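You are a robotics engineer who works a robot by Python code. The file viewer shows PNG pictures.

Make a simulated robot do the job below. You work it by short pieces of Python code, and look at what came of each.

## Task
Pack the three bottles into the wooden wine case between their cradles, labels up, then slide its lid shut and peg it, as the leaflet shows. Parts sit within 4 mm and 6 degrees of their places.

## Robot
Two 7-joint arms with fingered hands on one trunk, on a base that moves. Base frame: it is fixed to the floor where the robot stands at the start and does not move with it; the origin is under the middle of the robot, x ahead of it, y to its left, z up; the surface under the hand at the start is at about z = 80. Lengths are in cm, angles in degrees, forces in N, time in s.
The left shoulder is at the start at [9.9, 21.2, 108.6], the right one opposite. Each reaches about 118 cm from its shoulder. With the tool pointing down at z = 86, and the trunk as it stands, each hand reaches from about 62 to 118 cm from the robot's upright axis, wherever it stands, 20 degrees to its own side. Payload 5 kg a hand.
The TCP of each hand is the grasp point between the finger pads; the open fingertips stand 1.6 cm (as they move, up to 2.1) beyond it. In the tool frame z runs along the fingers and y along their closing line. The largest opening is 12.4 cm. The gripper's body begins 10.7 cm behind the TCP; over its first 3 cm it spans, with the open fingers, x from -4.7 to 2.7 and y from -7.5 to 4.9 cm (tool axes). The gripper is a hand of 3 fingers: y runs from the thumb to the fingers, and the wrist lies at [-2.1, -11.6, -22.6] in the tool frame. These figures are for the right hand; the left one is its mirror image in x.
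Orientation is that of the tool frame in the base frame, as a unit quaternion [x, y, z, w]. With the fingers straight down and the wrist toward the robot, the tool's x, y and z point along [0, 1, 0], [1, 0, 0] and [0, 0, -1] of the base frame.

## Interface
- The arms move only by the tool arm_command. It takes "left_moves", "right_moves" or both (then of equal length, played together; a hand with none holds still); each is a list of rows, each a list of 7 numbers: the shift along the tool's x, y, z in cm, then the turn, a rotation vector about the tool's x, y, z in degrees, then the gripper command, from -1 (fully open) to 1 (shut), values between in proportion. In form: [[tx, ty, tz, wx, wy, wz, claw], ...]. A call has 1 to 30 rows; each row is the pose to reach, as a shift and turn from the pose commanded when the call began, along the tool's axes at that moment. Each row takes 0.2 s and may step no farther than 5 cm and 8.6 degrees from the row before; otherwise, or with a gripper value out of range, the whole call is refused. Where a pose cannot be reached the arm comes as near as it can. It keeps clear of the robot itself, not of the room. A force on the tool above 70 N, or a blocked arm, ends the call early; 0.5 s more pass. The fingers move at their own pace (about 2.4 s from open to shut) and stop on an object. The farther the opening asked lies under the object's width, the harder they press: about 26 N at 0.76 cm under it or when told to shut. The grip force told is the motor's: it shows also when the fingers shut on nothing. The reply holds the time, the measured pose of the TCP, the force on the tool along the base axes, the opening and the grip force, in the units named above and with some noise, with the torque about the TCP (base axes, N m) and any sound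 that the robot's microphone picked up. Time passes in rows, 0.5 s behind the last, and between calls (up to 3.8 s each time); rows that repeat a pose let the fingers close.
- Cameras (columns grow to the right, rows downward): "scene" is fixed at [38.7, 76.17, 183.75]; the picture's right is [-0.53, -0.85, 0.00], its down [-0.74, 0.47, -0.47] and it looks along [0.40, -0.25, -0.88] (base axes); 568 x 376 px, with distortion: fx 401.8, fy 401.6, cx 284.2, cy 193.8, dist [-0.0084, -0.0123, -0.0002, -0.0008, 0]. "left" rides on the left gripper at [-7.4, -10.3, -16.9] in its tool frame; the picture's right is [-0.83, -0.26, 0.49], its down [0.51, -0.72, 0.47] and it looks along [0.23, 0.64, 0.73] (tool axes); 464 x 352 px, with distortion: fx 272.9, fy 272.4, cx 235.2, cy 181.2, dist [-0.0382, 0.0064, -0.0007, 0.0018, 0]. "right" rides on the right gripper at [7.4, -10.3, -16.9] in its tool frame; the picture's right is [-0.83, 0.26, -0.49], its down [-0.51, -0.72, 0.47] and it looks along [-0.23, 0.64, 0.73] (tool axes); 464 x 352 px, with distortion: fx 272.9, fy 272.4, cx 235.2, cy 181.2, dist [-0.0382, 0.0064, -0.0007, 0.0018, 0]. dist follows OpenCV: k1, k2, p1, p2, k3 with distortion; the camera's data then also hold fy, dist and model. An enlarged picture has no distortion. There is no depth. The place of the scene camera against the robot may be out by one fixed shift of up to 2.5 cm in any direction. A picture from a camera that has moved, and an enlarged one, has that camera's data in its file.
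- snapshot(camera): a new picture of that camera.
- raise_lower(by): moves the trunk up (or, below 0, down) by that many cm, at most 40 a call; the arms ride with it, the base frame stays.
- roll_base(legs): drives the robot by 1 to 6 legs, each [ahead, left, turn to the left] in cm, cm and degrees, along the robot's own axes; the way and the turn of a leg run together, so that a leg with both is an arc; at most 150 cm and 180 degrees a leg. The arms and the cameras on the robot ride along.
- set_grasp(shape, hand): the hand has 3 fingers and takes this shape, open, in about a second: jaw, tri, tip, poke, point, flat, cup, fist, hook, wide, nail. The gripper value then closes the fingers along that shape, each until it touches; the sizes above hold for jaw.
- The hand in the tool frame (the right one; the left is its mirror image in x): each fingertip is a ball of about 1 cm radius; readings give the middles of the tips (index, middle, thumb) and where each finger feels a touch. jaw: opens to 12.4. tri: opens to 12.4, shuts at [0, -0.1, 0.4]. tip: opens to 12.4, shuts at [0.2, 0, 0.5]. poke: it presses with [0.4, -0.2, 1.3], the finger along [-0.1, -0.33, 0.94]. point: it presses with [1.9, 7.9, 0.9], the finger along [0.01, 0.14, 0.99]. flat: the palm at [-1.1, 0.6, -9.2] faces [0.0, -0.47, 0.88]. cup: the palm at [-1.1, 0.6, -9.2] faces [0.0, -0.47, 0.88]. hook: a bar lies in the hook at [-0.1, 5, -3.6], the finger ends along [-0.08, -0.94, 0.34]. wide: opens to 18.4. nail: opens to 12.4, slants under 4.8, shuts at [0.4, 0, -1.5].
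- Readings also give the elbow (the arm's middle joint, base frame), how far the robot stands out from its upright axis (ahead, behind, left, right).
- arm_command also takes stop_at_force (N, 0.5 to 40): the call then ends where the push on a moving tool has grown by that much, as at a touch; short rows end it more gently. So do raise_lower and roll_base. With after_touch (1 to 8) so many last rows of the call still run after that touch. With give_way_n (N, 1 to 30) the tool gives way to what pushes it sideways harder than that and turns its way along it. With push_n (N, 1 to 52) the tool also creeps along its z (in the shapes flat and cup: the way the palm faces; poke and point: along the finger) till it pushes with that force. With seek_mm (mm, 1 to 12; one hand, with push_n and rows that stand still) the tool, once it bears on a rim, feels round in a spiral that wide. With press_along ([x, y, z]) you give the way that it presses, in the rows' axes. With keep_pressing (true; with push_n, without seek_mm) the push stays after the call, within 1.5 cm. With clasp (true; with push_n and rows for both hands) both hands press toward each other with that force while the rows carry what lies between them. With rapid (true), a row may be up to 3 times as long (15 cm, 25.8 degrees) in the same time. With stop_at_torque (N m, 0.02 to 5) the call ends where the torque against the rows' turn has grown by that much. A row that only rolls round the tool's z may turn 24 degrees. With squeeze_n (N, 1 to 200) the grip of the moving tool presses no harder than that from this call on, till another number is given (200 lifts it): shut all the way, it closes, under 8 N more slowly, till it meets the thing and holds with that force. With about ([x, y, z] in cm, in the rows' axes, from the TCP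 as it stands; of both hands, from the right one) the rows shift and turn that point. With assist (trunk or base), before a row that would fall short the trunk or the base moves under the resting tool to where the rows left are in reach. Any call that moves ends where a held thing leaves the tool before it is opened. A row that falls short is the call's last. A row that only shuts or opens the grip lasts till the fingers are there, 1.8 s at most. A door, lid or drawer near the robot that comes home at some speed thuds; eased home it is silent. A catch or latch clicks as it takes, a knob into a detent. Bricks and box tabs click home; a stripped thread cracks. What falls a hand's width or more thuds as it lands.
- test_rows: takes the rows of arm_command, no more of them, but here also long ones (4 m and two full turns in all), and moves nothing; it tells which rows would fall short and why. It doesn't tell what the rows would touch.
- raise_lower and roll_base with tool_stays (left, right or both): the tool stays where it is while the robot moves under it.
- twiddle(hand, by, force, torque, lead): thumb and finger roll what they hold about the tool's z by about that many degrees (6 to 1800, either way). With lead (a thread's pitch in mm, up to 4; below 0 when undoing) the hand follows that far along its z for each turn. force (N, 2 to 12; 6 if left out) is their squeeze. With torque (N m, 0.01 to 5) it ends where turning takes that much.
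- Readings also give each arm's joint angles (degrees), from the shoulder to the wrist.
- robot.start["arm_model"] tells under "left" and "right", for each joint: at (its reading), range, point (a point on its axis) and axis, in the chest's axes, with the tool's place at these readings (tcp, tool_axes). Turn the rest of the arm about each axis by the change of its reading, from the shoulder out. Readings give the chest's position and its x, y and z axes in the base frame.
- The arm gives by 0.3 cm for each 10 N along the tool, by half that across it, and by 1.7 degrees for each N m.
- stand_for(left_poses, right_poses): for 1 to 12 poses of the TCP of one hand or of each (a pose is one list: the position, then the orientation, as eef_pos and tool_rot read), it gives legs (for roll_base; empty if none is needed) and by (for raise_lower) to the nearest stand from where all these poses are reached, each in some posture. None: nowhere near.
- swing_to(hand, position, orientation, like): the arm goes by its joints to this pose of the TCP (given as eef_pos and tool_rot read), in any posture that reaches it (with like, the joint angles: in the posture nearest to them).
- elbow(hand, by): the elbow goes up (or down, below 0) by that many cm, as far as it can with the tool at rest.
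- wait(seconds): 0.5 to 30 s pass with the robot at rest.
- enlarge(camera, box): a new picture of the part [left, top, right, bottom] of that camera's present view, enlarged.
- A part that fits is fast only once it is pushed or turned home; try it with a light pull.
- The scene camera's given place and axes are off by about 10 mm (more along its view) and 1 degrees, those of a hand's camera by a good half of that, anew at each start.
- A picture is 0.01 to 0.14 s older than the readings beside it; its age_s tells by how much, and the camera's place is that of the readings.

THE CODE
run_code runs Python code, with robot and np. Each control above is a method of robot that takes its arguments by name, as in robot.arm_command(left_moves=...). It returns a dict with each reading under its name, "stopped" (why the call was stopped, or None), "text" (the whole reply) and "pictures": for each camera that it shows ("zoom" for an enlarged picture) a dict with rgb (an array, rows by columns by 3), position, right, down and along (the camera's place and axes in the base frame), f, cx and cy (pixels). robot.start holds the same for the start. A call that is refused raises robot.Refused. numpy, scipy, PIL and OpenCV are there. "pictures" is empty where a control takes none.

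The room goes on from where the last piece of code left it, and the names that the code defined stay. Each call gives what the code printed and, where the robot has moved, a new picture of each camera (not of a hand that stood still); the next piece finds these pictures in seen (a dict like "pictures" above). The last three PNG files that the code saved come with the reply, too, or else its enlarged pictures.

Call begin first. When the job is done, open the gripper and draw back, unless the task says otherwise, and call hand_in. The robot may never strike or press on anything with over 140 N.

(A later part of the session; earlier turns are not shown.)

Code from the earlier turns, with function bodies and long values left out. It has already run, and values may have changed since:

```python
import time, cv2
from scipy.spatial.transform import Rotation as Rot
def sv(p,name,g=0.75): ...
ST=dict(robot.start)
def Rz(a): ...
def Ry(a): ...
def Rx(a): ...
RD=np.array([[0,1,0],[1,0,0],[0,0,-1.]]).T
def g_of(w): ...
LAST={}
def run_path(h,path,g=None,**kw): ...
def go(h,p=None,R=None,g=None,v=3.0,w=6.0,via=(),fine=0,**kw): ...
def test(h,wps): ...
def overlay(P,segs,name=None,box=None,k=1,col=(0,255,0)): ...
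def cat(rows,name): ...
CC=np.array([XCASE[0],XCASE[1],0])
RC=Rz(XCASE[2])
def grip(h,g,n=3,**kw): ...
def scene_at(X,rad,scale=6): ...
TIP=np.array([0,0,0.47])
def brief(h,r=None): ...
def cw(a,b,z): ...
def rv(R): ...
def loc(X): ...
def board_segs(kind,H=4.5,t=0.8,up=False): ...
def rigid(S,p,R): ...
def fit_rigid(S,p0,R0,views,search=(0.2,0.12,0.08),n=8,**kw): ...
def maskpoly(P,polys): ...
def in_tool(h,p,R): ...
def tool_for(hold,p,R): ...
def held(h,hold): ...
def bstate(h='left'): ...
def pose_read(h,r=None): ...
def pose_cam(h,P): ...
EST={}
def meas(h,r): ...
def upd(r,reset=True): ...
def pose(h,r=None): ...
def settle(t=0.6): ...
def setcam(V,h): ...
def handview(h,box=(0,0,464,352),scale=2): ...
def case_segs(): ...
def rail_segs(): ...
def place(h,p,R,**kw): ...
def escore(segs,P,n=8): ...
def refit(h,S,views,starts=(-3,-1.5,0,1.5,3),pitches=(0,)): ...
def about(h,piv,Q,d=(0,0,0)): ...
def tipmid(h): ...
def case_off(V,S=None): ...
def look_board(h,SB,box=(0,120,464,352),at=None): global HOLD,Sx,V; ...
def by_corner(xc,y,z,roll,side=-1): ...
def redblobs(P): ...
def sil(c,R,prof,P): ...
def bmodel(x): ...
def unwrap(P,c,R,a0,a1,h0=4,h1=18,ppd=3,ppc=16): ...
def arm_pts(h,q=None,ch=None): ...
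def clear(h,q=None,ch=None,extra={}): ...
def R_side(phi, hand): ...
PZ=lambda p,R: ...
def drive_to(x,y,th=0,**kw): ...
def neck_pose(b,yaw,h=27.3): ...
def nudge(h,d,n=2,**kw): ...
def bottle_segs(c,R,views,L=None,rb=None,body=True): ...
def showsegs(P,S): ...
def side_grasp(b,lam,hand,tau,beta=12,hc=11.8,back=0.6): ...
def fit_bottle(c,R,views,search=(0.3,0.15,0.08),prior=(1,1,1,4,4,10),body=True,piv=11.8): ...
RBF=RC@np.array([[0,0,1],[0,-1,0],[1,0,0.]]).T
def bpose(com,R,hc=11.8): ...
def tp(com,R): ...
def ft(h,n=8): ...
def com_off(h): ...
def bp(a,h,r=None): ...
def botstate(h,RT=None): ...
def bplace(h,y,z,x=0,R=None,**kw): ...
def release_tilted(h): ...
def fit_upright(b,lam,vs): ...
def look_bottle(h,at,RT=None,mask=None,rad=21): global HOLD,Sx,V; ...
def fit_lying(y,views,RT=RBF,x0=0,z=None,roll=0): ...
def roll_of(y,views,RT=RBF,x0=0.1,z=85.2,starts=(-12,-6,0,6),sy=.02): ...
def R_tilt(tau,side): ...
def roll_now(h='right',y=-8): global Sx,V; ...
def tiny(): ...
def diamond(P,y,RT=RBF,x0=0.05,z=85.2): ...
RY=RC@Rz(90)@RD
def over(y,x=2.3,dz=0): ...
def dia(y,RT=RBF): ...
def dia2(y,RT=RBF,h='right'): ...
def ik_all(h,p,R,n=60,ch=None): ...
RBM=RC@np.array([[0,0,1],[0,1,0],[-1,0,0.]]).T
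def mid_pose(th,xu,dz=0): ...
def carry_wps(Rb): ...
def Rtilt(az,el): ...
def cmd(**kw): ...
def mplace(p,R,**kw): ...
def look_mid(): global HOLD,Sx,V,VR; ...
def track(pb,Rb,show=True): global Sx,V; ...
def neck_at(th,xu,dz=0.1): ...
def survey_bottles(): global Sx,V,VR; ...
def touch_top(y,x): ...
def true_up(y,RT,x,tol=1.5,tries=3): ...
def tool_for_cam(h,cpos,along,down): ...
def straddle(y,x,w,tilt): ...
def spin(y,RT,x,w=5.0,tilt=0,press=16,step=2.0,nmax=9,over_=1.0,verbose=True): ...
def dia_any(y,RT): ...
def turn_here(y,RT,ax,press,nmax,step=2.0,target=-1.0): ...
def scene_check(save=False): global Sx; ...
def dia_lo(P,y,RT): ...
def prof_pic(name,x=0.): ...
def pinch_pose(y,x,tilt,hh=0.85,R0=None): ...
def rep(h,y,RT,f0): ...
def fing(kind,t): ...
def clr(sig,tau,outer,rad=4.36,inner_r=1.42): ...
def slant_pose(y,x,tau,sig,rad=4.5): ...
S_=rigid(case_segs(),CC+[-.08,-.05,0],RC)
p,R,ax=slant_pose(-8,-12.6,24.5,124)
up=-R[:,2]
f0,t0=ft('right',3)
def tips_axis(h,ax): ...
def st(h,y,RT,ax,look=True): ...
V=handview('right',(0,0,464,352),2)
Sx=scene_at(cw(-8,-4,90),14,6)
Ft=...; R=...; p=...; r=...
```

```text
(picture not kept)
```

```python
for i in range(4):
    r=nudge('right',-pose('right')[1][:,2]*0.15); a,Ft,Tx=st('right',-8,RBF,ax)
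r=grip('right',g_of(6.0),3); a,Ft,Tx=st('right',-8,RBF,ax)
r=nudge('right',-pose('right')[1][:,2]*0.5); a,Ft,Tx=st('right',-8,RBF,ax); print(dia(0,RBM),dia(8)); tiny()
```

```text
tilt -19.2 roll -3.16 Ftool [  1.1  -1.5 -10.1] Tax -0.42 op 5.67 gf 5.3 [(83.8, 4.34), (-43.5, 4.32)] [[0.02, 3.24, 0.79], None, [-0.03, -3.16, 0.86]]
tilt -18.9 roll -3.29 Ftool [ 1.  -1.  -8.3] Tax -0.29 op 5.59 gf 4.8 [(81.6, 4.35), (-42.5, 4.38)] [[-0.03, 3.13, 0.94], None, [-0.08, -3.11, 0.73]]
tilt -18.7 roll -3.53 Ftool [ 0.8 -2.3 -5.7] Tax -0.12 op 5.54 gf 5.1 [(79.7, 4.3), (-42.3, 4.49)] [[0.06, 3.16, 1.01], None, [-0.08, -3.12, 0.73]]
tilt -18.5 roll -4.13 Ftool [ 0.3 -0.6 -3.3] Tax -0.06 op 5.52 gf 5.1 [(78.4, 4.32), (-40.3, 4.52)] [[-0.04, 3.14, 0.94], None, [0.01, -3.17, 0.94]]
tilt -18.6 roll -7.16 Ftool [ 0.3  0.5 -3.1] Tax -0.15 op 6.01 gf 0.1 [(80.7, 4.56), (-43.0, 4.65)] [None, None, [-0.05, -6.11, -1.69]]
tilt -18.5 roll -7.23 Ftool [ 0.3  1.3 -0. ] Tax -0.07 op 6.15 gf 0.1 [(76.9, 4.75), (-39.6, 4.89)] [None, None, [0.02, -6.06, -1.33]]
(np.float64(2.23), np.float64(-0.15), 7659) (np.float64(-7.55), np.float64(0.02), 7697)
at 1319 s; pictures: scene, right, a.png
```

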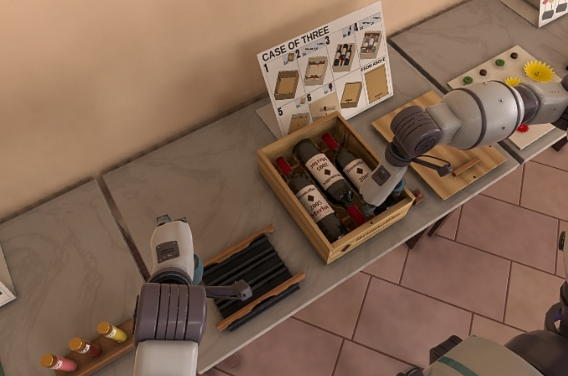

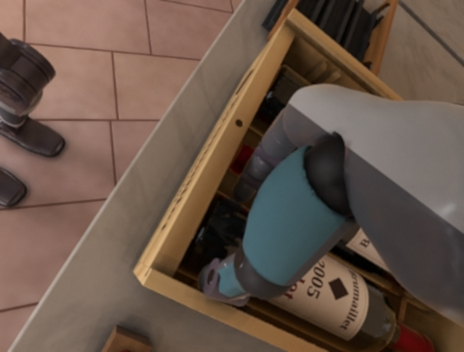

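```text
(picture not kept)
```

```python
p,R,ax=slant_pose(-8,-12.6,28,112,4.4); up=-R[:,2]
r=go('right',p+up*0.8,R,g=g_of(5.1),via=[(pose('right')[0]+[0,0.5,0.7],pose('right')[1])],v=0.5,w=3,stop_at_force=4); assert not r['stopped']
settle(0.5); a,Ft,Tx=st('right',-8,RBF,ax)
r=go('right',p+up*0.2,R,v=0.25,stop_at_force=4); settle(0.5); a,Ft,Tx=st('right',-8,RBF,ax)
for i in range(9):
    r=nudge('right',-up*0.2+R[:,1]*np.clip(Ft[1]*0.015,-.06,.06)); a,Ft,Tx=st('right',-8,RBF,ax,i%2==1)
    tp_=tips_axis('right',ax)
    if Ft[2]<-18 or tp_[0][0]-tp_[1][0]>124: break
tiny()
```

```text
tilt -28.0 roll -7.17 Ftool [ 0.1 -0.1  0. ] Tax 0.02 op 5.03 gf 0.0 [(73.8, 4.58), (-20.0, 4.96)] None
tilt -27.9 roll -7.33 Ftool [ 0.  -0.1 -1.2] Tax -0.02 op 5.15 gf 0.2 [(81.7, 4.44), (-23.9, 4.5)] [None, None, [-0.01, -2.97, 1.13]]
tilt -27.9 roll None Ftool [ 0.2  0.6 -1.9] Tax -0.03 op 5.17 gf 0.1 [(83.0, 4.4), (-25.5, 4.42)] [[-0.01, 2.94, 1.12], None, [-0.02, -2.93, 1.11]]
tilt -27.8 roll -6.86 Ftool [ 0.4  0.3 -5.6] Tax 0.04 op 5.05 gf 0.0 [(83.6, 4.27), (-27.2, 4.45)] [[-0.05, 2.95, 1.02], None, [-0.01, -2.98, 1.02]]
tilt -27.7 roll None Ftool [ 0.   0.1 -7.3] Tax 0.09 op 5.24 gf 0.1 [(84.9, 4.23), (-27.3, 4.33)] [[0.04, 2.99, 1.04], None, [0.04, -3.03, 0.9]]
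tilt -28.0 roll -4.34 Ftool [ 0.6 -1.7 -9.9] Tax -0.07 op 5.11 gf 0.0 [(86.7, 4.2), (-29.8, 4.23)] [[0.02, 2.89, 0.9], None, [0.0, -3.09, 1.04]]
tilt -28.0 roll None Ftool [  0.7  -1.3 -11.7] Tax -0.05 op 5.37 gf 5.2 [(88.2, 4.17), (-31.6, 4.26)] [[-0.02, 2.91, 0.68], None, [-0.02, -3.24, 1.0]]
tilt -28.0 roll -3.84 Ftool [  0.1  -0.5 -15.1] Tax -0.07 op 5.33 gf 5.8 [(89.2, 4.12), (-32.8, 4.22)] [[-0.04, 2.9, 0.76], None, [-0.01, -3.2, 0.93]]
tilt -28.0 roll None Ftool [ -0.4  -0.6 -20.1] Tax -0.13 op 5.37 gf 4.6 [(89.3, 4.14), (-32.5, 4.2)] [[0.04, 3.0, 0.7], None, [0.06, -3.18, 0.92]]
at 1330 s; pictures: scene, right, a.png
```

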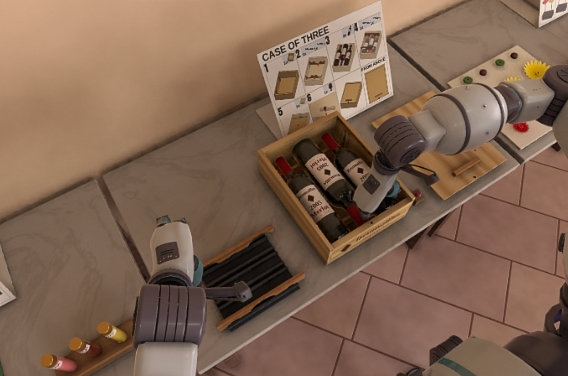

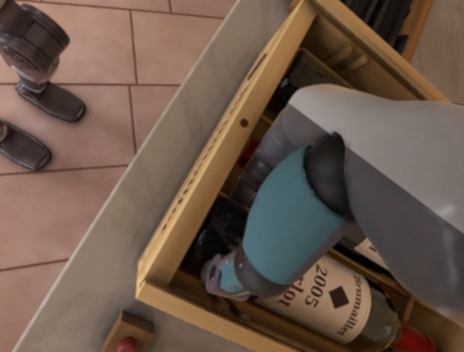

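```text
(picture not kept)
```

```python
r=grip('right',g_of(4.0),6,squeeze_n=200); a,Ft,Tx=st('right',-8,RBF,ax)
for i in range(6):
    p,R=about('right',ax,RC@Rx(1.5)@RC.T); p=p+R[:,2]*np.clip((17+Ft[2])*0.02,-0.1,0.1)+R[:,1]*np.clip(Ft[1]*0.01,-.05,.05)
    r=run_path('right',[(p,R)]*3); a,Ft,Tx=st('right',-8,RBF,ax); assert not r['stopped']
    if a is None or a>1.5 or tips_axis('right',ax)[1][0]<-42: break
tiny()
```

```text
tilt -28.0 roll -3.79 Ftool [  0.   -0.7 -20.2] Tax -0.11 op 5.34 gf 5.0 [(88.8, 4.16), (-32.0, 4.22)] [[-0.02, 2.99, 0.8], None, [-0.04, -3.26, 0.94]]
tilt -26.7 roll -3.44 Ftool [  0.2   0.1 -19.3] Tax -0.26 op 5.4 gf 4.7 [(86.8, 4.2), (-31.6, 4.3)] [[0.05, 2.99, 0.78], None, [0.01, -3.18, 0.88]]
tilt -25.4 roll -3.23 Ftool [  0.  -1. -20.] Tax -0.47 op 5.42 gf 4.7 [(84.6, 4.2), (-31.7, 4.26)] [[-0.01, 3.07, 0.82], None, [-0.05, -3.11, 0.9]]
tilt -24.1 roll -2.93 Ftool [  0.2   0.5 -17.6] Tax -0.54 op 5.44 gf 4.5 [(82.9, 4.35), (-32.1, 4.33)] [[0.03, 3.11, 0.8], None, [0.02, -3.06, 0.78]]
tilt -22.7 roll -2.84 Ftool [  0.2  -0.2 -17.4] Tax -0.51 op 5.43 gf 4.6 [(81.0, 4.33), (-33.6, 4.37)] [[0.04, 3.09, 0.86], None, [0.07, -3.01, 0.77]]
tilt -20.9 roll -3.07 Ftool [  0.1   0.8 -16. ] Tax -0.28 op 5.41 gf 4.8 [(80.0, 4.29), (-37.1, 4.45)] [[-0.06, 3.18, 0.97], None, [0.03, -3.03, 0.74]]
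tilt -19.4 roll -2.83 Ftool [  0.5  -0.3 -15.3] Tax -0.27 op 5.47 gf 4.8 [(79.1, 4.24), (-39.2, 4.36)] [[0.05, 3.18, 1.03], None, [-0.09, -2.97, 0.7]]
at 1336 s; pictures: scene, right, a.png
```

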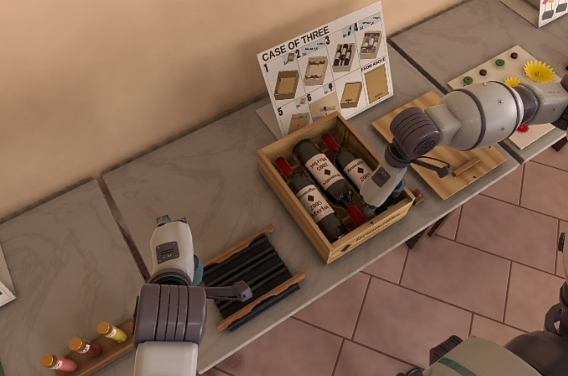

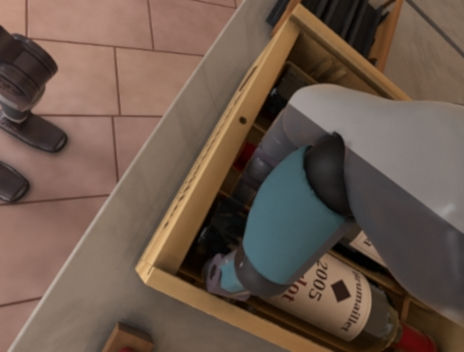

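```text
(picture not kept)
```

```python
p,R=about('right',ax,RC@Rx(-3)@RC.T); r=run_path('right',[(p-R[:,2]*0.35,R)]*3)
for i in range(3):
    r=nudge('right',-pose('right')[1][:,2]*0.25)
a,Ft,Tx=st('right',-8,RBF,ax)
r=grip('right',g_of(5.6),3)
r=nudge('right',-pose('right')[1][:,2]*8,n=10,stop_at_force=4); assert not r['stopped']
r=go('right',cw(4,-6,104),RY,v=3); assert not r['stopped']
scene_check()
# reach of the slanted full pinch with the right hand on either outer bottle
for y,side in((-8,-1),(8,1)):
    for x in(-13.3,-7):
        R=R_tilt(43,side); p=cw(x,y,85.2)-R[:,2]*1.0
        sol=ik_all('right',p,R,25); print(y,x,len(sol),[(e.round(0).tolist(),q.round(0).tolist()) for e,q in (sol[:1]+sol[-1:])])
print(test('right',[(cw(-12,2,105),Rz(a)@RD) for a in(45,0,-45,-90)]+[(cw(-12.4,8,85.2)-R_tilt(43,1)[:,2]*d,R_tilt(43,1)) for d in(12,1)]))
```

```text
tilt -21.9 roll -5.12 Ftool [-0.2  0.6 -0.8] Tax -0.06 op 5.15 gf 4.6 [(75.2, 4.33), (-31.4, 4.65)] [[-0.03, 3.02, 1.0], None, [0.05, -2.94, 0.86]]
case moved [-0.08 -0.06 -0.1 ]
[(8, [-7.48, 0.0]), (0, [2.45, -0.14]), (-8, [-6.92, -0.16])]
-8 -13.3 6 [([62.0, -7.0, 100.0], [93.0, 29.0, -71.0, 120.0, 70.0, -112.0, -6.0]), ([63.0, 9.0, 146.0], [159.0, 6.0, -144.0, 120.0, 113.0, -41.0, -8.0])]
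-8 -7 12 [([63.0, -6.0, 99.0], [93.0, 27.0, -68.0, 111.0, 68.0, -112.0, -15.0]), ([67.0, -6.0, 125.0], [131.0, 26.0, -113.0, 111.0, 92.0, -76.0, -8.0])]
8 -13.3 3 [([61.0, -6.0, 95.0], [86.0, 26.0, -66.0, 125.0, -112.0, 106.0, -3.0]), ([62.0, 11.0, 147.0], [160.0, 4.0, -143.0, 125.0, -70.0, 26.0, -1.0])]
8 -7 5 [([61.0, -4.0, 95.0], [86.0, 24.0, -63.0, 117.0, -113.0, 107.0, -11.0]), ([63.0, 10.0, 145.0], [158.0, 5.0, -144.0, 117.0, -60.0, 30.0, -15.0])]
every row is in reach
right fingertips at the last pose, as now bent (base frame): [[68.6, 40.2, 83.0], [67.3, 39.1, 90.4], [68.5, 45.7, 88.4]]
at 1347 s; pictures: scene, right, a.png
```

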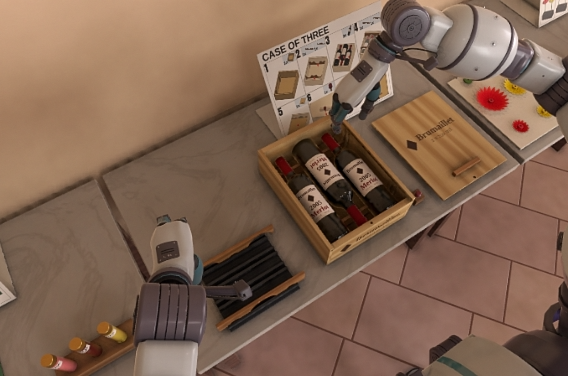

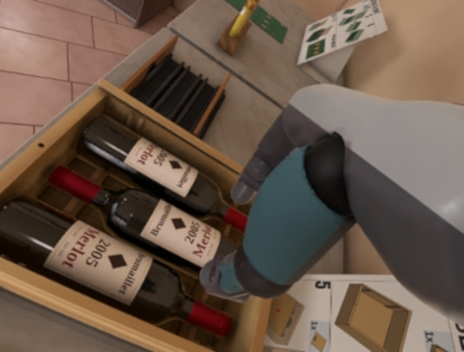

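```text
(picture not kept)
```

```python
RYL=RC@Rz(-90)@RD
PIV=cw(-10.84,-0.08,83.78)
def midT(th,sx=0.):   # rigid motion of the middle bottle: base end up by th about the neck's notch
    Q=RC@Ry(-th)@RC.T; return lambda X:PIV+Q@(np.array(X)-PIV)+RC@[sx,0,0],Q
f,Q=midT(17,0.15); pL=f(cw(3.85,-0.08,85.2+0.4+0.45)); RL=Q@RYL; print(loc(pL),RL[:,2])
print(test('left',[(pL+[0,22,14],RYL),(pL-RL[:,2]*10,RL),(pL,RL)]))
p,R,ax=pinch_pose(0.05,12.25,0,hh=0.7)
r=go('right',p+[0,0,7],R,g=g_of(8.1),via=[(p+[0,0,13],R)],v=3,stop_at_force=5); assert not r['stopped']
r=go('left',pL+[-2,24,15],RYL,g=g_of(8.3),v=3); assert not r['stopped']; print(brief('left'),clear('left'))
f0,t0=ft('right',3)
r=go('right',p,R,v=0.5,stop_at_force=3); print(brief('right'),loc(pose('right')[0])); assert not r['stopped']
r=grip('right',g_of(7.3),3,squeeze_n=26); r=grip('right',g_of(5.0),7,squeeze_n=26); a=rep('right',0,RBM,f0); print(r.get('right_touch'))
PR0=pose('right'); tiny()
```

```text
[ 2.69 -0.08 90.25] [ 0.29  0.   -0.96]
every row is in reach
left fingertips at the last pose, as now bent (base frame): [[83.1, 30.1, 89.5], [85.5, 30.2, 90.2], [83.8, 40.4, 89.8]]
left p=[ 81.67  59.35 105.27] z=[ 0.  0. -1.] y=[ 0.01 -1.   -0.  ] F=[-0.2, 0.7, 0.0] T=[-0.01, -0.01, 0.02] open=8.27 gf=0.1 q=[104.2, 60.0, -57.4, 102.8, 113.1, -84.2, -46.2] touch=None stop=None {}
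right p=[93.26 35.53 86.8 ] z=[ 0.  0. -1.] y=[-0.01  1.    0.  ] F=[0.3, 0.1, -1.1] T=[0.0, 0.02, -0.02] open=7.91 gf=0.1 q=[99.9, 28.5, -69.4, 82.9, 95.2, -69.5, -43.6] touch=None stop=None [12.26  0.07 86.8 ]
tilt 0.0 roll 3.33 7646 F [ 0.2 -2.2  0.9] T [0.0, 0.01, -0.03] open 6.06 gf 25.5 [-0.09, 3.95, 0.51] [0.0, -4.43, 0.36]
[[0.05, 3.41, 0.77], None, [0.0, -3.64, 0.55]]
at 1366 s; pictures: scene, right, left, a.png
```

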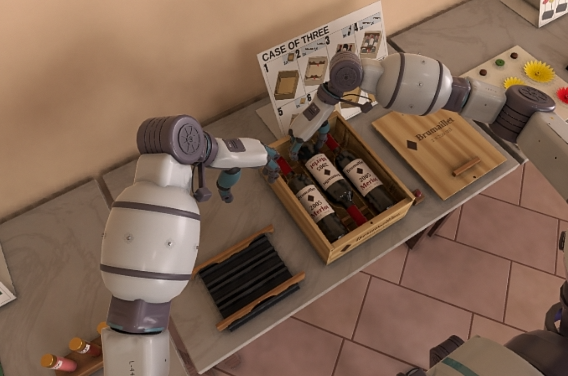

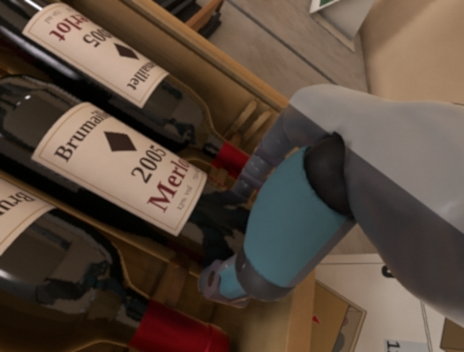

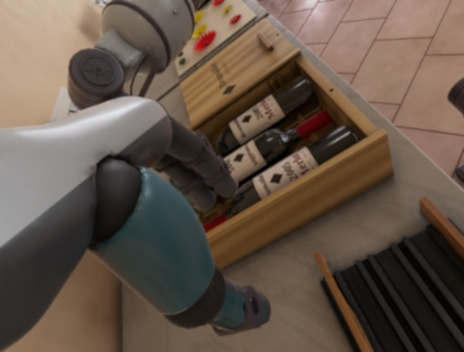

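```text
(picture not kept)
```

```python
r=grip('right',g_of(6.5),3); r=grip('right',g_of(7.8),3)
def fresh(h,n=5):
    ps=[];Rs=[]
    for i in range(n):
        r=settle(0.5); m=meas(h,r); ps.append(m[0]); Rs.append(m[1])
    EST[h]=(np.mean(ps,0),Rot.from_matrix(Rs).mean().as_matrix(),0.065**2/n); return pose(h)
fresh('right'); p,R,ax=pinch_pose(0.12,12.25,0,hh=0.65)
r=go('right',p,R,v=0.2,stop_at_force=3); print(brief('right'),loc(fresh('right')[0])); assert not r['stopped']
r=grip('right',g_of(7.2),3,squeeze_n=26); r=grip('right',g_of(5.0),7,squeeze_n=26); a=rep('right',0,RBM,f0); print(r.get('right_touch'))
PR0=pose('right')
for i in range(4):
    r=nudge('right',[0,0,0.15]); a=rep('right',0,RBM,f0); assert not r['stopped']
print(r.get('right_touch')); tiny()
```

```text
right p=[93.25 35.57 86.22] z=[ 0. -0. -1.] y=[-0.01  1.   -0.  ] F=[0.1, -0.5, -0.5] T=[-0.01, 0.02, 0.0] open=7.81 gf=0.1 q=[100.0, 28.6, -70.3, 82.7, 95.3, -69.1, -43.8] touch=None stop=None [12.26  0.05 86.02]
tilt -0.3 roll 3.36 7643 F [ 0.6 -1.1  0.2] T [-0.08, 0.0, -0.03] open 6.25 gf 26.0 [-0.07, 4.08, 0.51] [-0.01, -4.45, 0.41]
[[-0.01, 3.53, 0.59], None, [0.01, -3.7, 0.49]]
tilt -0.4 roll 3.28 7649 F [-0.3 -0.8 -2.2] T [-0.04, -0.01, -0.03] open 6.21 gf 25.8 [-0.07, 4.08, 0.51] [-0.01, -4.45, 0.41]
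tilt -0.4 roll 3.13 7659 F [-0.4 -0.2 -4.6] T [-0.03, -0.02, 0.0] open 6.19 gf 25.4 [-0.07, 4.08, 0.51] [-0.01, -4.45, 0.41]
tilt -0.4 roll 3.15 7670 F [-1.3  0.1 -7.6] T [0.0, 0.05, -0.02] open 6.18 gf 25.5 [0.07, 4.11, 0.56] [-0.01, -4.45, 0.41]
tilt -0.4 roll 2.63 7720 F [-1.5  0.1 -8.1] T [0.0, -0.04, 0.02] open 6.18 gf 25.7 [0.07, 4.11, 0.56] [-0.01, -4.45, 0.41]
[[0.0, 3.51, 0.61], None, [0.04, -3.75, 0.51]]
at 1382 s; pictures: scene, right, a.png
```

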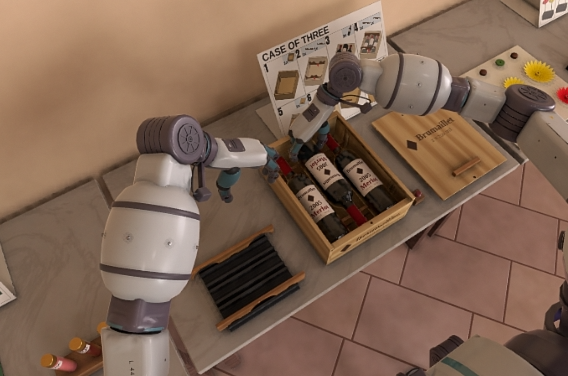

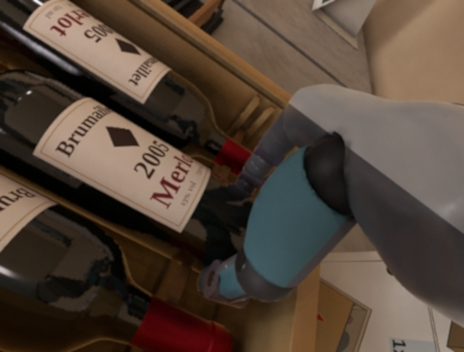

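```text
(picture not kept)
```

```python
TM0=PR0[0]+PR0[1]@TIP; RR0=PR0[1]
def rpose(th,roll=0.,k=0.65):
    f,Q=midT(th,0.15*min(1,th/17)); ax=cw(12.25,-0.1,85.2); Qr=RC@Rx(roll)@RC.T
    R=RC@Ry(-k*th)@RC.T@Qr@RR0; return f(ax+Qr@(TM0-ax))+[0,0,0.25]-R@TIP,R
for th in(3,6,9,12,14.5,17):
    r=go('right',*rpose(th,2.5),v=0.4,w=1.5); assert not r['stopped']; r=settle(0.5)
    F=np.array(r['right_mean force'])-f0; print(th,F.round(1),r['right_ft_torque'],r['right_opening'],r['right_grip_force'],r.get('right_touch'))
    if abs(F[0])>5 or F[2]<-12 or F[2]>-5: break
f,Q=midT(17,0.15); pb=f(cw(15.15,-0.08,85.2)); Rb=Q@RBM
V=handview('left',(150,40,400,260),3); V['mask']=False; Sx=scene_at(cw(0,0,89),18,5)
cat([[overlay(P,showsegs(P,bottle_segs(pb,Rb,[P]))) for P in(V,Sx)]],'a.png')
```

```text
3 [-0.4  0.4 -8. ] [0.01, -0.06, 0.03] 6.17 25.7 [[0.02, 3.55, 0.55], None, [-0.03, -3.63, 0.52]]
6 [-1.3  0.2 -8.4] [-0.04, -0.06, 0.06] 6.17 25.8 [[-0.05, 3.5, 0.55], None, [0.04, -3.76, 0.55]]
9 [-1.7 -0.9 -8.6] [-0.02, -0.05, 0.15] 6.17 26.1 [[0.12, 3.49, 0.61], None, [0.0, -3.7, 0.46]]
12 [-1.5 -0.9 -8.5] [-0.05, -0.1, 0.17] 6.17 25.8 [[0.06, 3.49, 0.56], None, [0.12, -3.7, 0.54]]
14.5 [-0.8 -0.9 -8.6] [-0.09, -0.08, 0.16] 6.17 26.7 [[0.07, 3.49, 0.57], None, [-0.03, -3.71, 0.43]]
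17 [-1.8 -0.9 -8.9] [-0.06, -0.11, 0.19] 6.17 25.7 [[0.09, 3.53, 0.57], None, [0.12, -3.76, 0.56]]
at 1394 s; pictures: scene, right, a.png
```

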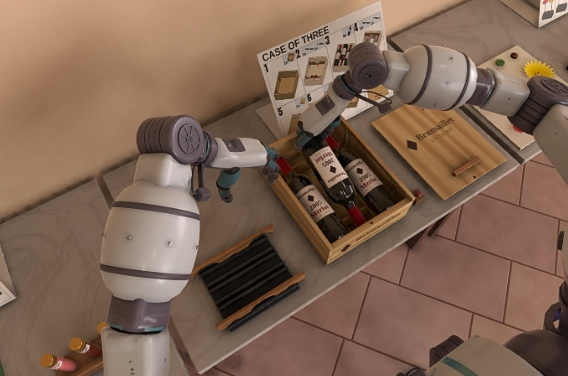

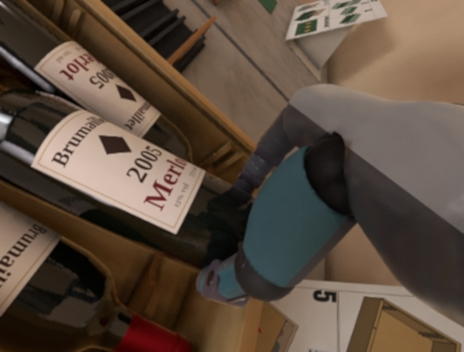

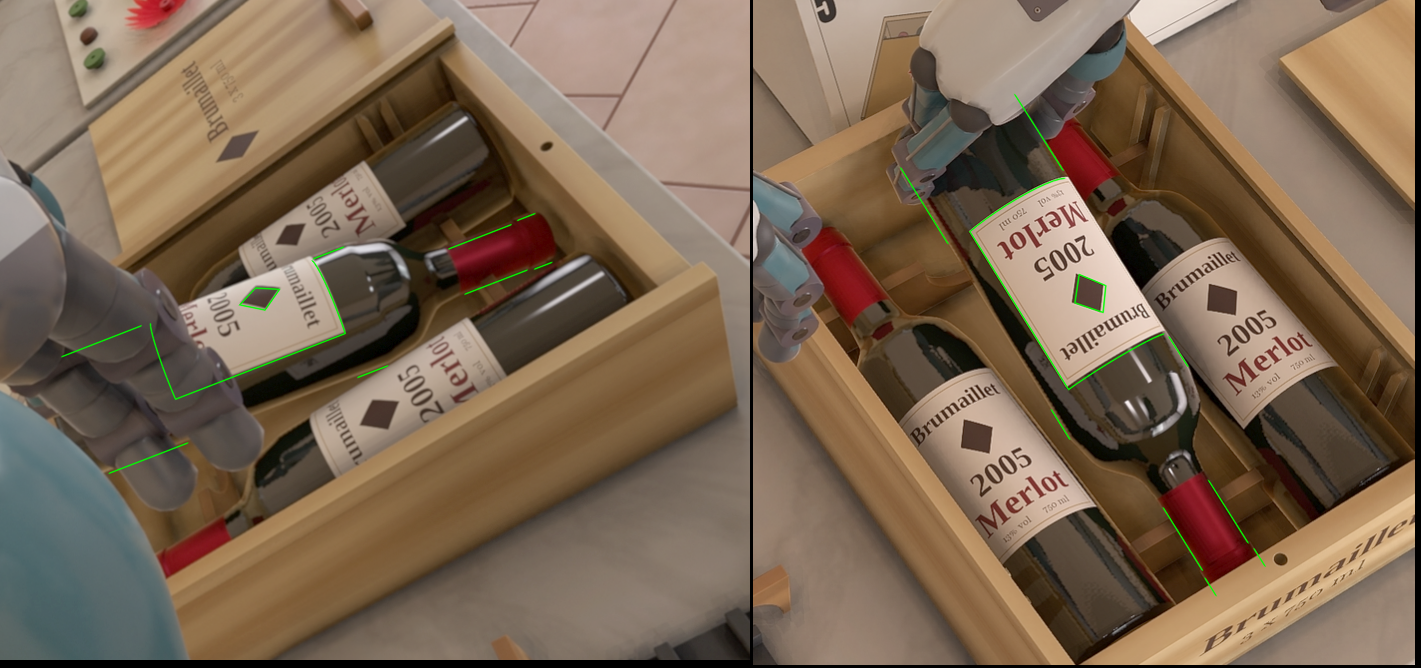

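```python
pb,Rb=fit_bottle(pb,Rb,[V,Sx],search=(0.3,0.15,0.1)); print(loc(pb),loc(pb+Rb@[0,0,29.95]),rv(Rb@(Q@RBM).T))
com=pb+Rb@[0,0,11.3]; RL=Q@RYL; pL=com-RL[:,2]*(0.35+0.45)+RL[:,0]*(-0.15); print(loc(com),loc(pL))
wps=[(cw(-5,14,105),RL),(pL-RL[:,2]*9+[-2,0,0],RL),(pL-RL[:,2]*5,RL),(pL,RL)]
print(test('left',wps))
fresh('left',3)
r=go('left',*wps[2],via=wps[:2],v=2,w=5,stop_at_force=5); print(brief('left'),clear('left')); print(brief('right'))
Sx=scene_at(cw(2,0,94),18,5); sv(Sx,'a.png')
```

```text
n 280 med 0.18 x [ 0.33  0.09  0.03 -0.29  0.54  1.52]
[13.65 -0.05 92.94] [-15.07   0.1   84.45] [-1.37  0.53 -0.72]
[ 2.81  0.   89.73] [ 2.44  0.   90.45]
every row is in reach
left fingertips at the last pose, as now bent (base frame): [[82.9, 30.3, 89.8], [85.3, 30.3, 90.5], [83.6, 40.6, 90.1]]
left p=[82.08 35.42 95.07] z=[ 0.29  0.   -0.96] y=[ 0.01 -1.   -0.  ] F=[0.7, 0.2, 0.0] T=[0.03, -0.01, 0.0] open=8.27 gf=0.0 q=[99.9, 43.8, -66.7, 116.3, 80.4, -64.0, -27.0] touch=None stop=None {}
right p=[91.8  35.47 93.04] z=[ 0.19  0.04 -0.98] y=[-0.01  1.    0.04] F=[-1.3, -0.9, -8.1] T=[-0.07, -0.08, 0.2] open=6.15 gf=25.9 q=[101.7, 33.8, -68.0, 95.2, 89.5, -64.2, -39.3] touch=[[0.05, 3.57, 0.63], None, [0.06, -3.74, 0.46]] stop=None
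at 1408 s; pictures: scene, left, a.png
```

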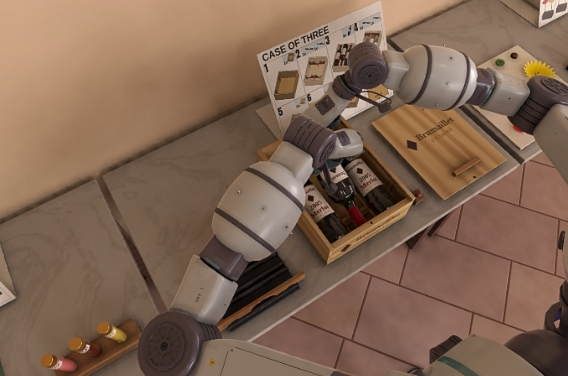

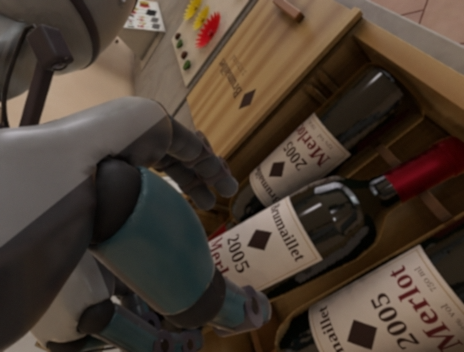

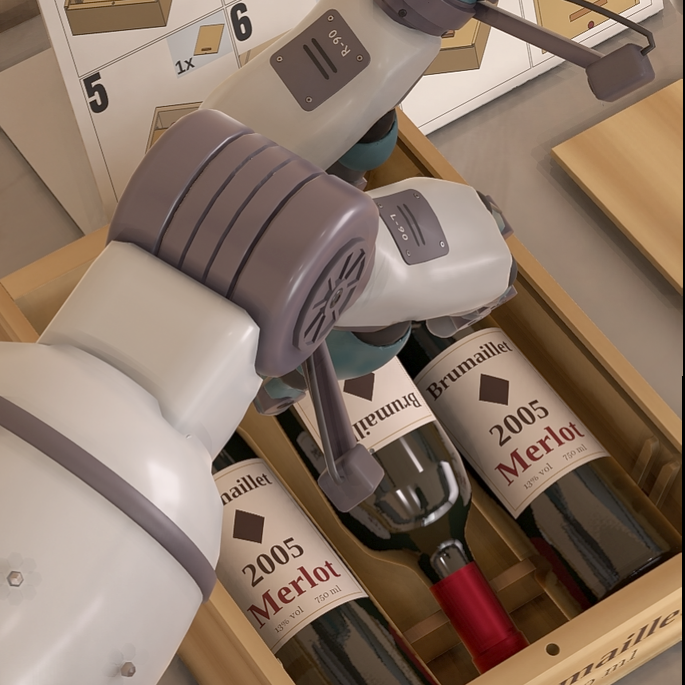

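```python
fL,tL=ft('left',3); fresh('left',2)
r=go('left',pL,RL,v=0.5,stop_at_force=3); print(brief('left')); assert not r['stopped']
print(loc(fresh('left',3)[0]),loc(pL))
r=grip('left',g_of(7.3),3,squeeze_n=200); r=grip('left',g_of(5.0),8); print(brief('left'),r['left_fingertips']); r=settle(0.6)
print('L',np.array(r['left_mean force'])-fL,'R',np.array(r['right_mean force'])-f0); print(brief('right')); tiny()
```

```text
left p=[83.41 35.35 90.6 ] z=[ 0.29  0.   -0.96] y=[ 0.01 -1.    0.  ] F=[0.1, -0.8, 0.4] T=[0.02, 0.03, 0.01] open=8.27 gf=0.0 q=[96.4, 43.2, -67.9, 113.9, 77.5, -61.0, -29.6] touch=None stop=None
[ 2.31 -0.01 90.71] [ 2.44  0.   90.45]
left p=[83.3  35.36 90.72] z=[ 0.29 -0.   -0.96] y=[ 0.01 -1.    0.  ] F=[-0.56, -0.54, 0.55] T=[-0.06, 0.01, -0.04] open=6.1 gf=26.0 q=[96.4, 43.3, -67.8, 113.9, 77.6, -60.9, -29.8] touch=[[-0.77, 3.62, 0.78], [1.58, 3.6, 0.82], [0.03, -3.3, 0.53]] stop=None [[-0.71, 4.14, 0.42], [1.66, 4.15, 0.46], [-0.05, -4.12, 0.41]]
L [-0.53 -0.45  0.12] R [ 0.06 -0.72 -8.02]
right p=[91.87 35.43 93.02] z=[ 0.19  0.04 -0.98] y=[-0.01  1.    0.04] F=[-0.1, -0.72, -8.1] T=[0.02, -0.01, 0.18] open=6.15 gf=25.7 q=[101.7, 33.8, -68.0, 95.3, 89.4, -64.1, -39.1] touch=[[-0.03, 3.48, 0.57], None, [0.06, -3.68, 0.52]] stop=None
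at 1419 s; pictures: scene, left, a.png
```

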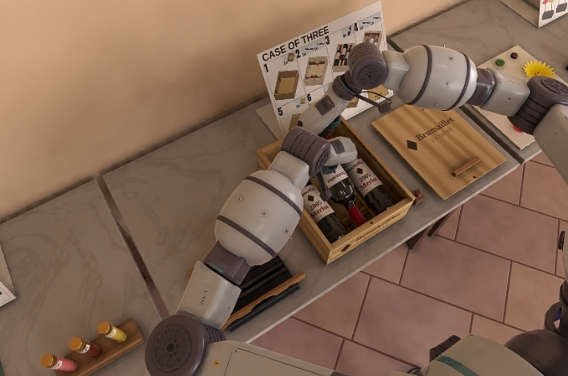

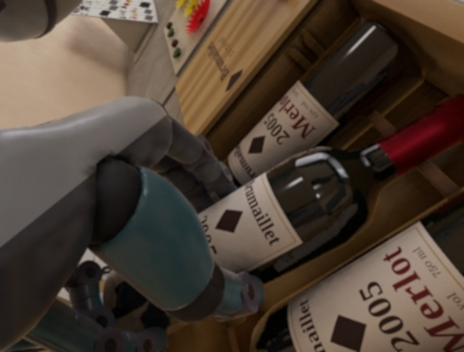

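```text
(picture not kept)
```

```python
r=grip('left',g_of(6.5),3); r=grip('left',g_of(7.8),3)
r=nudge('left',RL[:,2]*0.65+RL[:,0]*0.05,n=4,stop_at_force=3); assert not r['stopped']
r=grip('left',g_of(7.2),3,squeeze_n=200); r=grip('left',g_of(5.0),8); print(brief('left'),r['left_fingertips']); print(loc(fresh('left',3)[0])); r=LAST['r']
print('L',np.array(r['left_mean force'])-fL,'R',np.array(r['right_mean force'])-f0); print(brief('right')); tiny()
```

```text
left p=[83.66 35.32 90.13] z=[ 0.3  -0.   -0.96] y=[ 0.01 -1.    0.  ] F=[0.21, -1.32, 0.02] T=[-0.07, -0.01, -0.01] open=6.22 gf=25.6 q=[96.6, 43.2, -68.8, 113.3, 77.6, -60.1, -30.1] touch=[[-0.93, 3.66, 0.65], [1.58, 3.67, 0.61], [0.0, -3.58, 0.37]] stop=None [[-0.88, 4.28, 0.48], [1.63, 4.29, 0.55], [0.01, -4.25, 0.41]]
[ 2.73 -0.11 90.14]
L [ 0.5  -1.7  -0.56] R [-0.35  0.08 -7.75]
right p=[91.87 35.42 93.03] z=[ 0.19  0.04 -0.98] y=[-0.01  1.    0.04] F=[-0.51, 0.08, -7.83] T=[-0.03, -0.06, 0.27] open=6.17 gf=26.0 q=[101.7, 33.8, -68.0, 95.3, 89.4, -64.2, -39.1] touch=[[0.0, 3.55, 0.62], None, [0.07, -3.62, 0.48]] stop=None
at 1428 s; pictures: scene, left, a.png
```

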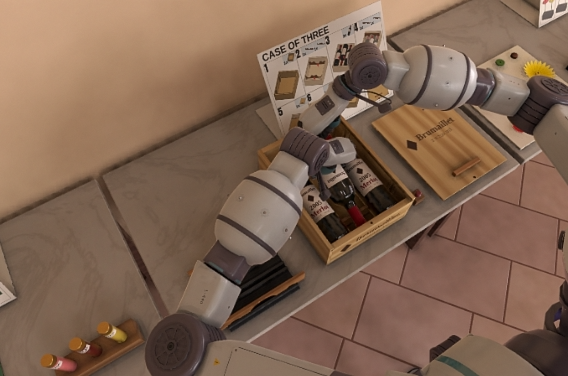

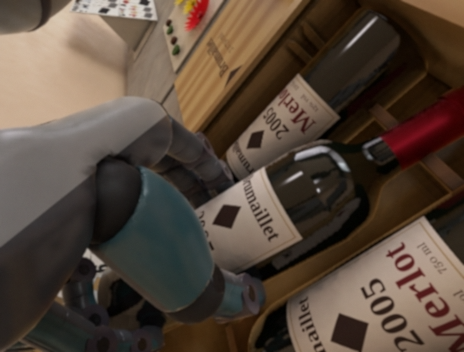

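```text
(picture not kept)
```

```python
def both():
    r=LAST['r']; print('L',(np.array(r['left_mean force'])-fL).round(1),r['left_ft_torque'],r['left_opening'],'R',(np.array(r['right_mean force'])-f0).round(1),r['right_ft_torque'],r['right_opening'],r['right_grip_force'])
for i in range(3):
    r=nudge('left',[0,-0.01,0.1]); settle(0.5); both()
for w in(6.2,6.6,7.2,8.0):
    r=grip('right',g_of(w),3); settle(0.5); both()
PRH=fresh('right',3); PLH=fresh('left',3)
print(brief('left'))
r=nudge('right',[0,0,6],n=8,stop_at_force=3); assert not r['stopped']
r=go('right',cw(8,-26,108),RY,via=[(cw(12,-6,104),pose('right')[1])],v=2.5); assert not r['stopped']; settle(0.5); both(); print(clear('right'))
V=handview('left',(150,40,464,352),2.5); V['mask']=False; Sx=scene_at(cw(0,0,89),18,5)
cat([[overlay(P,showsegs(P,bottle_segs(pb,Rb,[P]))) for P in(V,Sx)]],'a.png')
```

```text
L [ 0.6 -2.2 -0.4] [-0.05, 0.0, -0.02] 6.27 R [-1.1  0.1 -7.6] [-0.09, -0.03, 0.25] 6.17 26.2
L [ 0.6 -2.4 -2.5] [-0.06, -0.02, -0.02] 6.24 R [-1.2 -0.  -6.4] [-0.06, -0.08, 0.29] 6.17 25.9
L [ 1.1 -3.3 -5.2] [-0.01, -0.04, -0.01] 6.22 R [-1.6  0.2 -4.2] [-0.07, -0.05, 0.23] 6.17 25.9
L [  0.    0.6 -10.4] [0.04, -0.01, 0.07] 6.18 R [-0.  -0.8  0.1] [-0.08, 0.0, 0.04] 6.48 9.4
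L [ -0.4   0.2 -11.1] [0.03, 0.05, 0.02] 6.18 R [ 0.2 -0.1 -0.1] [-0.02, 0.01, -0.01] 6.67 2.3
L [ -0.1  -0.3 -11.5] [-0.03, 0.05, 0.04] 6.18 R [ 0.   0.3 -0.1] [0.0, 0.01, 0.04] 7.17 0.1
L [  0.2  -0.1 -11.5] [-0.02, 0.01, 0.05] 6.18 R [0.5 0.5 0.1] [0.0, -0.02, 0.01] 7.88 0.1
left p=[83.76 35.37 90.06] z=[ 0.29  0.   -0.96] y=[ 0.01 -1.    0.  ] F=[-0.27, -0.46, -11.04] T=[0.0, 0.06, 0.07] open=6.18 gf=26.0 q=[96.6, 43.2, -68.7, 113.3, 77.6, -60.2, -30.0] touch=[[-0.91, 3.65, 0.54], [1.52, 3.54, 0.63], [0.04, -3.51, 0.48]] stop=None
L [ -0.   -0.4 -11.5] [0.0, 0.05, -0.01] 6.17 R [-0.3  0.   0.3] [0.01, 0.0, -0.05] 7.89 0.0
{}
at 1451 s; pictures: scene, right, a.png
```

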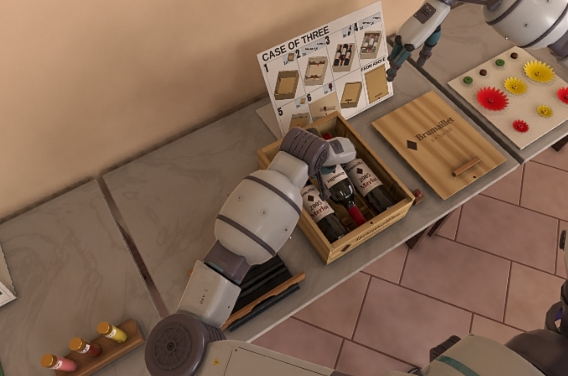

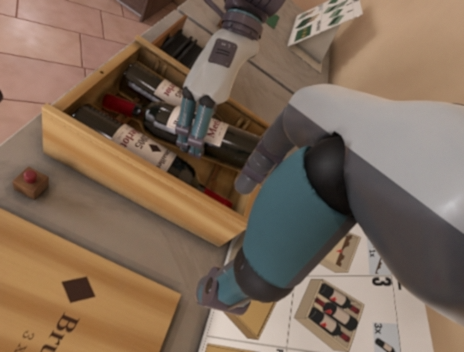

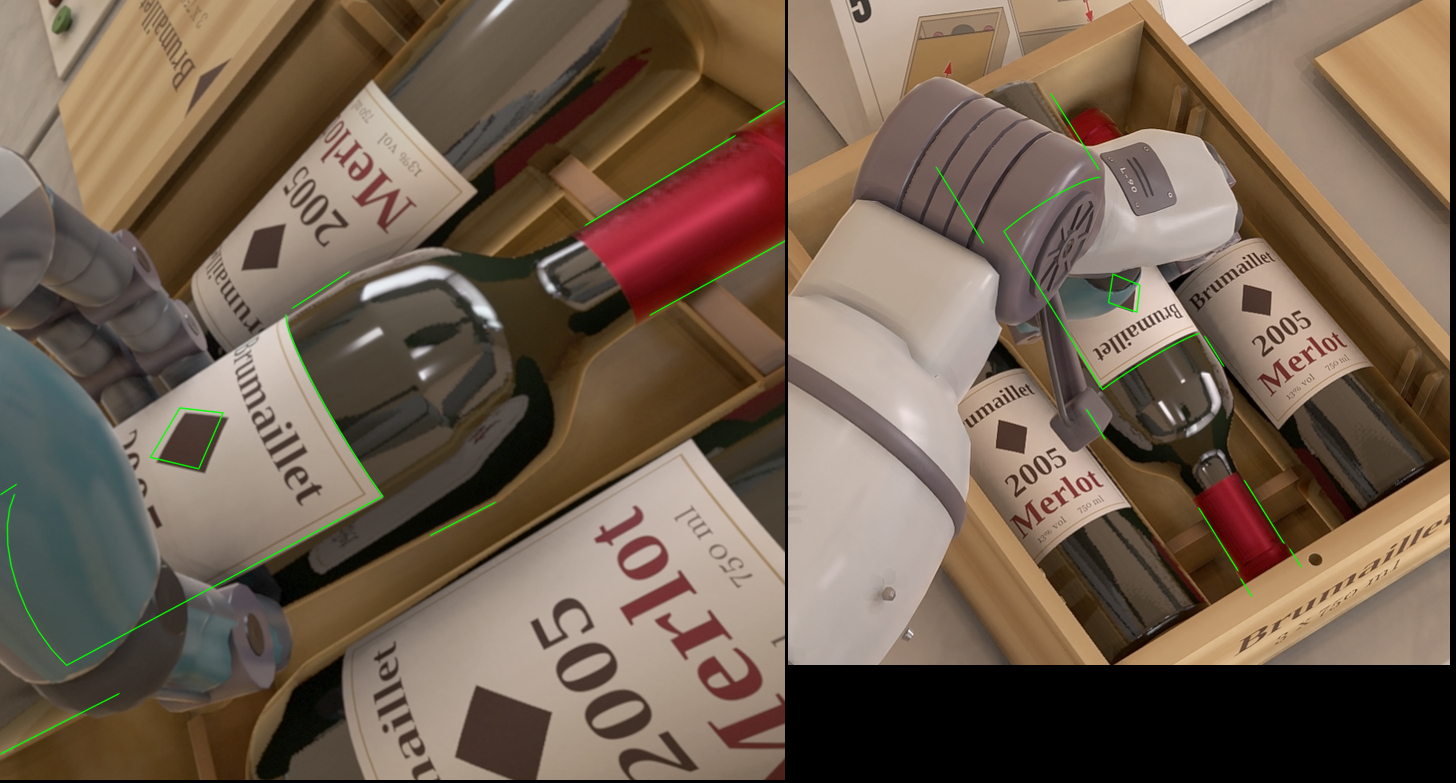

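```python
HOLDM=in_tool('left',pb,Rb); p,R=PLH
r=go('left',p+[0.35,0,1.5],R,v=0.25); assert not r['stopped']; settle(0.5); both()
r=go('left',p+[0.4,0,12],R,v=0.8); assert not r['stopped']; settle(0.5); both()
r=go('left',p+[6,31,10],R,via=[(p+[2,16,13],R)],v=1.5); assert not r['stopped']; settle(0.5); both(); print(brief('left'),clear('left'))
print(dia(8),dia(-8))
for y,side,x in((-8,-1,-13.3),(8,1,-12.5)):
    R=R_tilt(45,side); p=cw(x,y,85.2)-R[:,2]*0.9
    wps=([(cw(-12,2,105),Rz(a)@RD) for a in(45,0,-45,-90)] if side>0 else [])+[(p-R[:,2]*10+[0,0,6],R),(p,R)]
    print(test('right',wps))
tiny()
```

```text
L [ -0.    0.1 -12.5] [-0.02, 0.05, -0.01] 6.17 R [ 0.1 -0.1  0.3] [0.01, 0.01, 0.02] 7.89 0.1
L [  0.3  -0.  -12.4] [-0.02, 0.01, 0.0] 6.18 R [ 0.2 -0.3  0.1] [0.03, 0.01, -0.03] 7.89 0.2
L [  0.2  -0.2 -12.2] [-0.01, -0.01, 0.01] 6.13 R [ 0.   0.1 -0.1] [0.0, 0.04, 0.0] 7.89 0.1
left p=[ 89.55  66.46 100.  ] z=[ 0.29  0.   -0.96] y=[ 0.01 -1.    0.  ] F=[0.22, -0.2, -12.02] T=[-0.01, -0.01, 0.01] open=6.13 gf=25.6 q=[97.5, 63.9, -55.2, 98.2, 106.4, -72.4, -65.2] touch=[[-0.91, 3.5, 0.55], [1.44, 3.47, 0.6], [-0.05, -3.54, 0.48]] stop=None {}
(np.float64(-7.91), np.float64(0.01), 7749) (np.float64(-8.03), np.float64(-0.17), 7604)
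every row is in reach
right fingertips at the last pose, as now bent (base frame): [[67.8, 31.0, 82.0], [69.0, 31.6, 90.1], [68.0, 24.0, 89.1]]
every row is in reach
right fingertips at the last pose, as now bent (base frame): [[68.5, 39.5, 82.0], [67.3, 38.8, 90.2], [68.3, 46.4, 89.1]]
at 1464 s; pictures: scene, left, a.png
```

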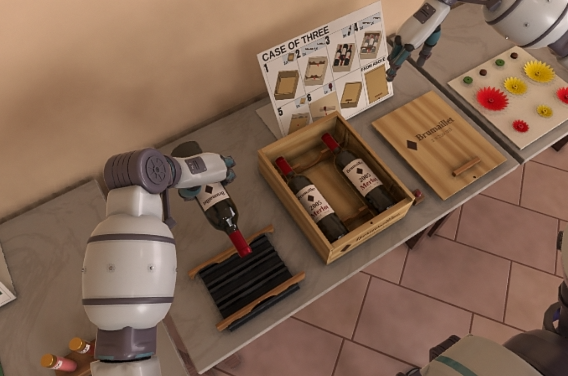

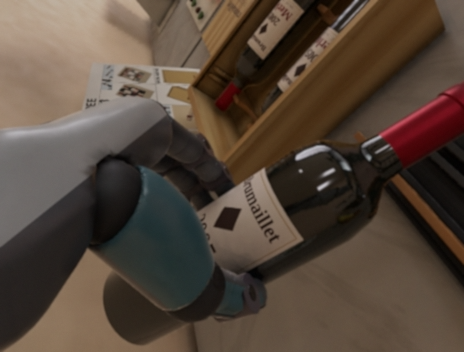

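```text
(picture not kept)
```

```python
def lookM(show=True):
    global V,Sx
    V=handview('left',(150,40,464,352),2.5); maskpoly(V,[[(0,100),(150,150),(230,400),(230,520),(300,600),(300,730),(0,760)]])
    p0,R0=held('left',HOLDM); Sx=scene_at(p0+R0@[0,0,18],13,5)
    p1,R1=fit_bottle(p0,R0,[V,Sx],search=(0.3,0.15,0.1)); H=in_tool('left',p1,R1)
    print(ST['time_s'],'com in tool',H[0]+H[1]@[0,0,11.2],'rot vs first',rv(H[1]@HOLDM[1].T),ST['left_opening'])
    if show: cat([[overlay(P,showsegs(P,bottle_segs(p1,R1,[P]))) for P in(V,Sx)]],'a.png')
    return H
print(HOLDM[0]+HOLDM[1]@[0,0,11.2])
H1=lookM(False); A=robot.snapshot(camera='left')['pictures']['left']['rgb']; settle(15); H2=lookM(); B=robot.snapshot(camera='left')['pictures']['left']['rgb']
ga,gb=[cv2.cvtColor(i[180:270,200:290],cv2.COLOR_RGB2GRAY).astype(np.float32) for i in(A,B)]; print(cv2.phaseCorrelate(ga,gb))
```

```text
[ 0.06 -0.02  0.34]
n 228 med 0.35 x [ 0.05  0.18 -0.15  0.59  0.18  0.59]
1464.1 com in tool [ 0.21 -0.2   0.29] rot vs first [-0.58 -0.2  -0.59] 6.13
n 229 med 0.61 x [ 0.32  0.2  -0.08  0.91 -1.1   0.66]
1479.1 com in tool [ 0.14 -0.24  0.01] rot vs first [-0.66  1.08 -0.94] 6.08
((-0.30580233059878026, -0.7362168328777372), 1.022878486138803)
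at 1479 s; pictures: scene, a.png
```

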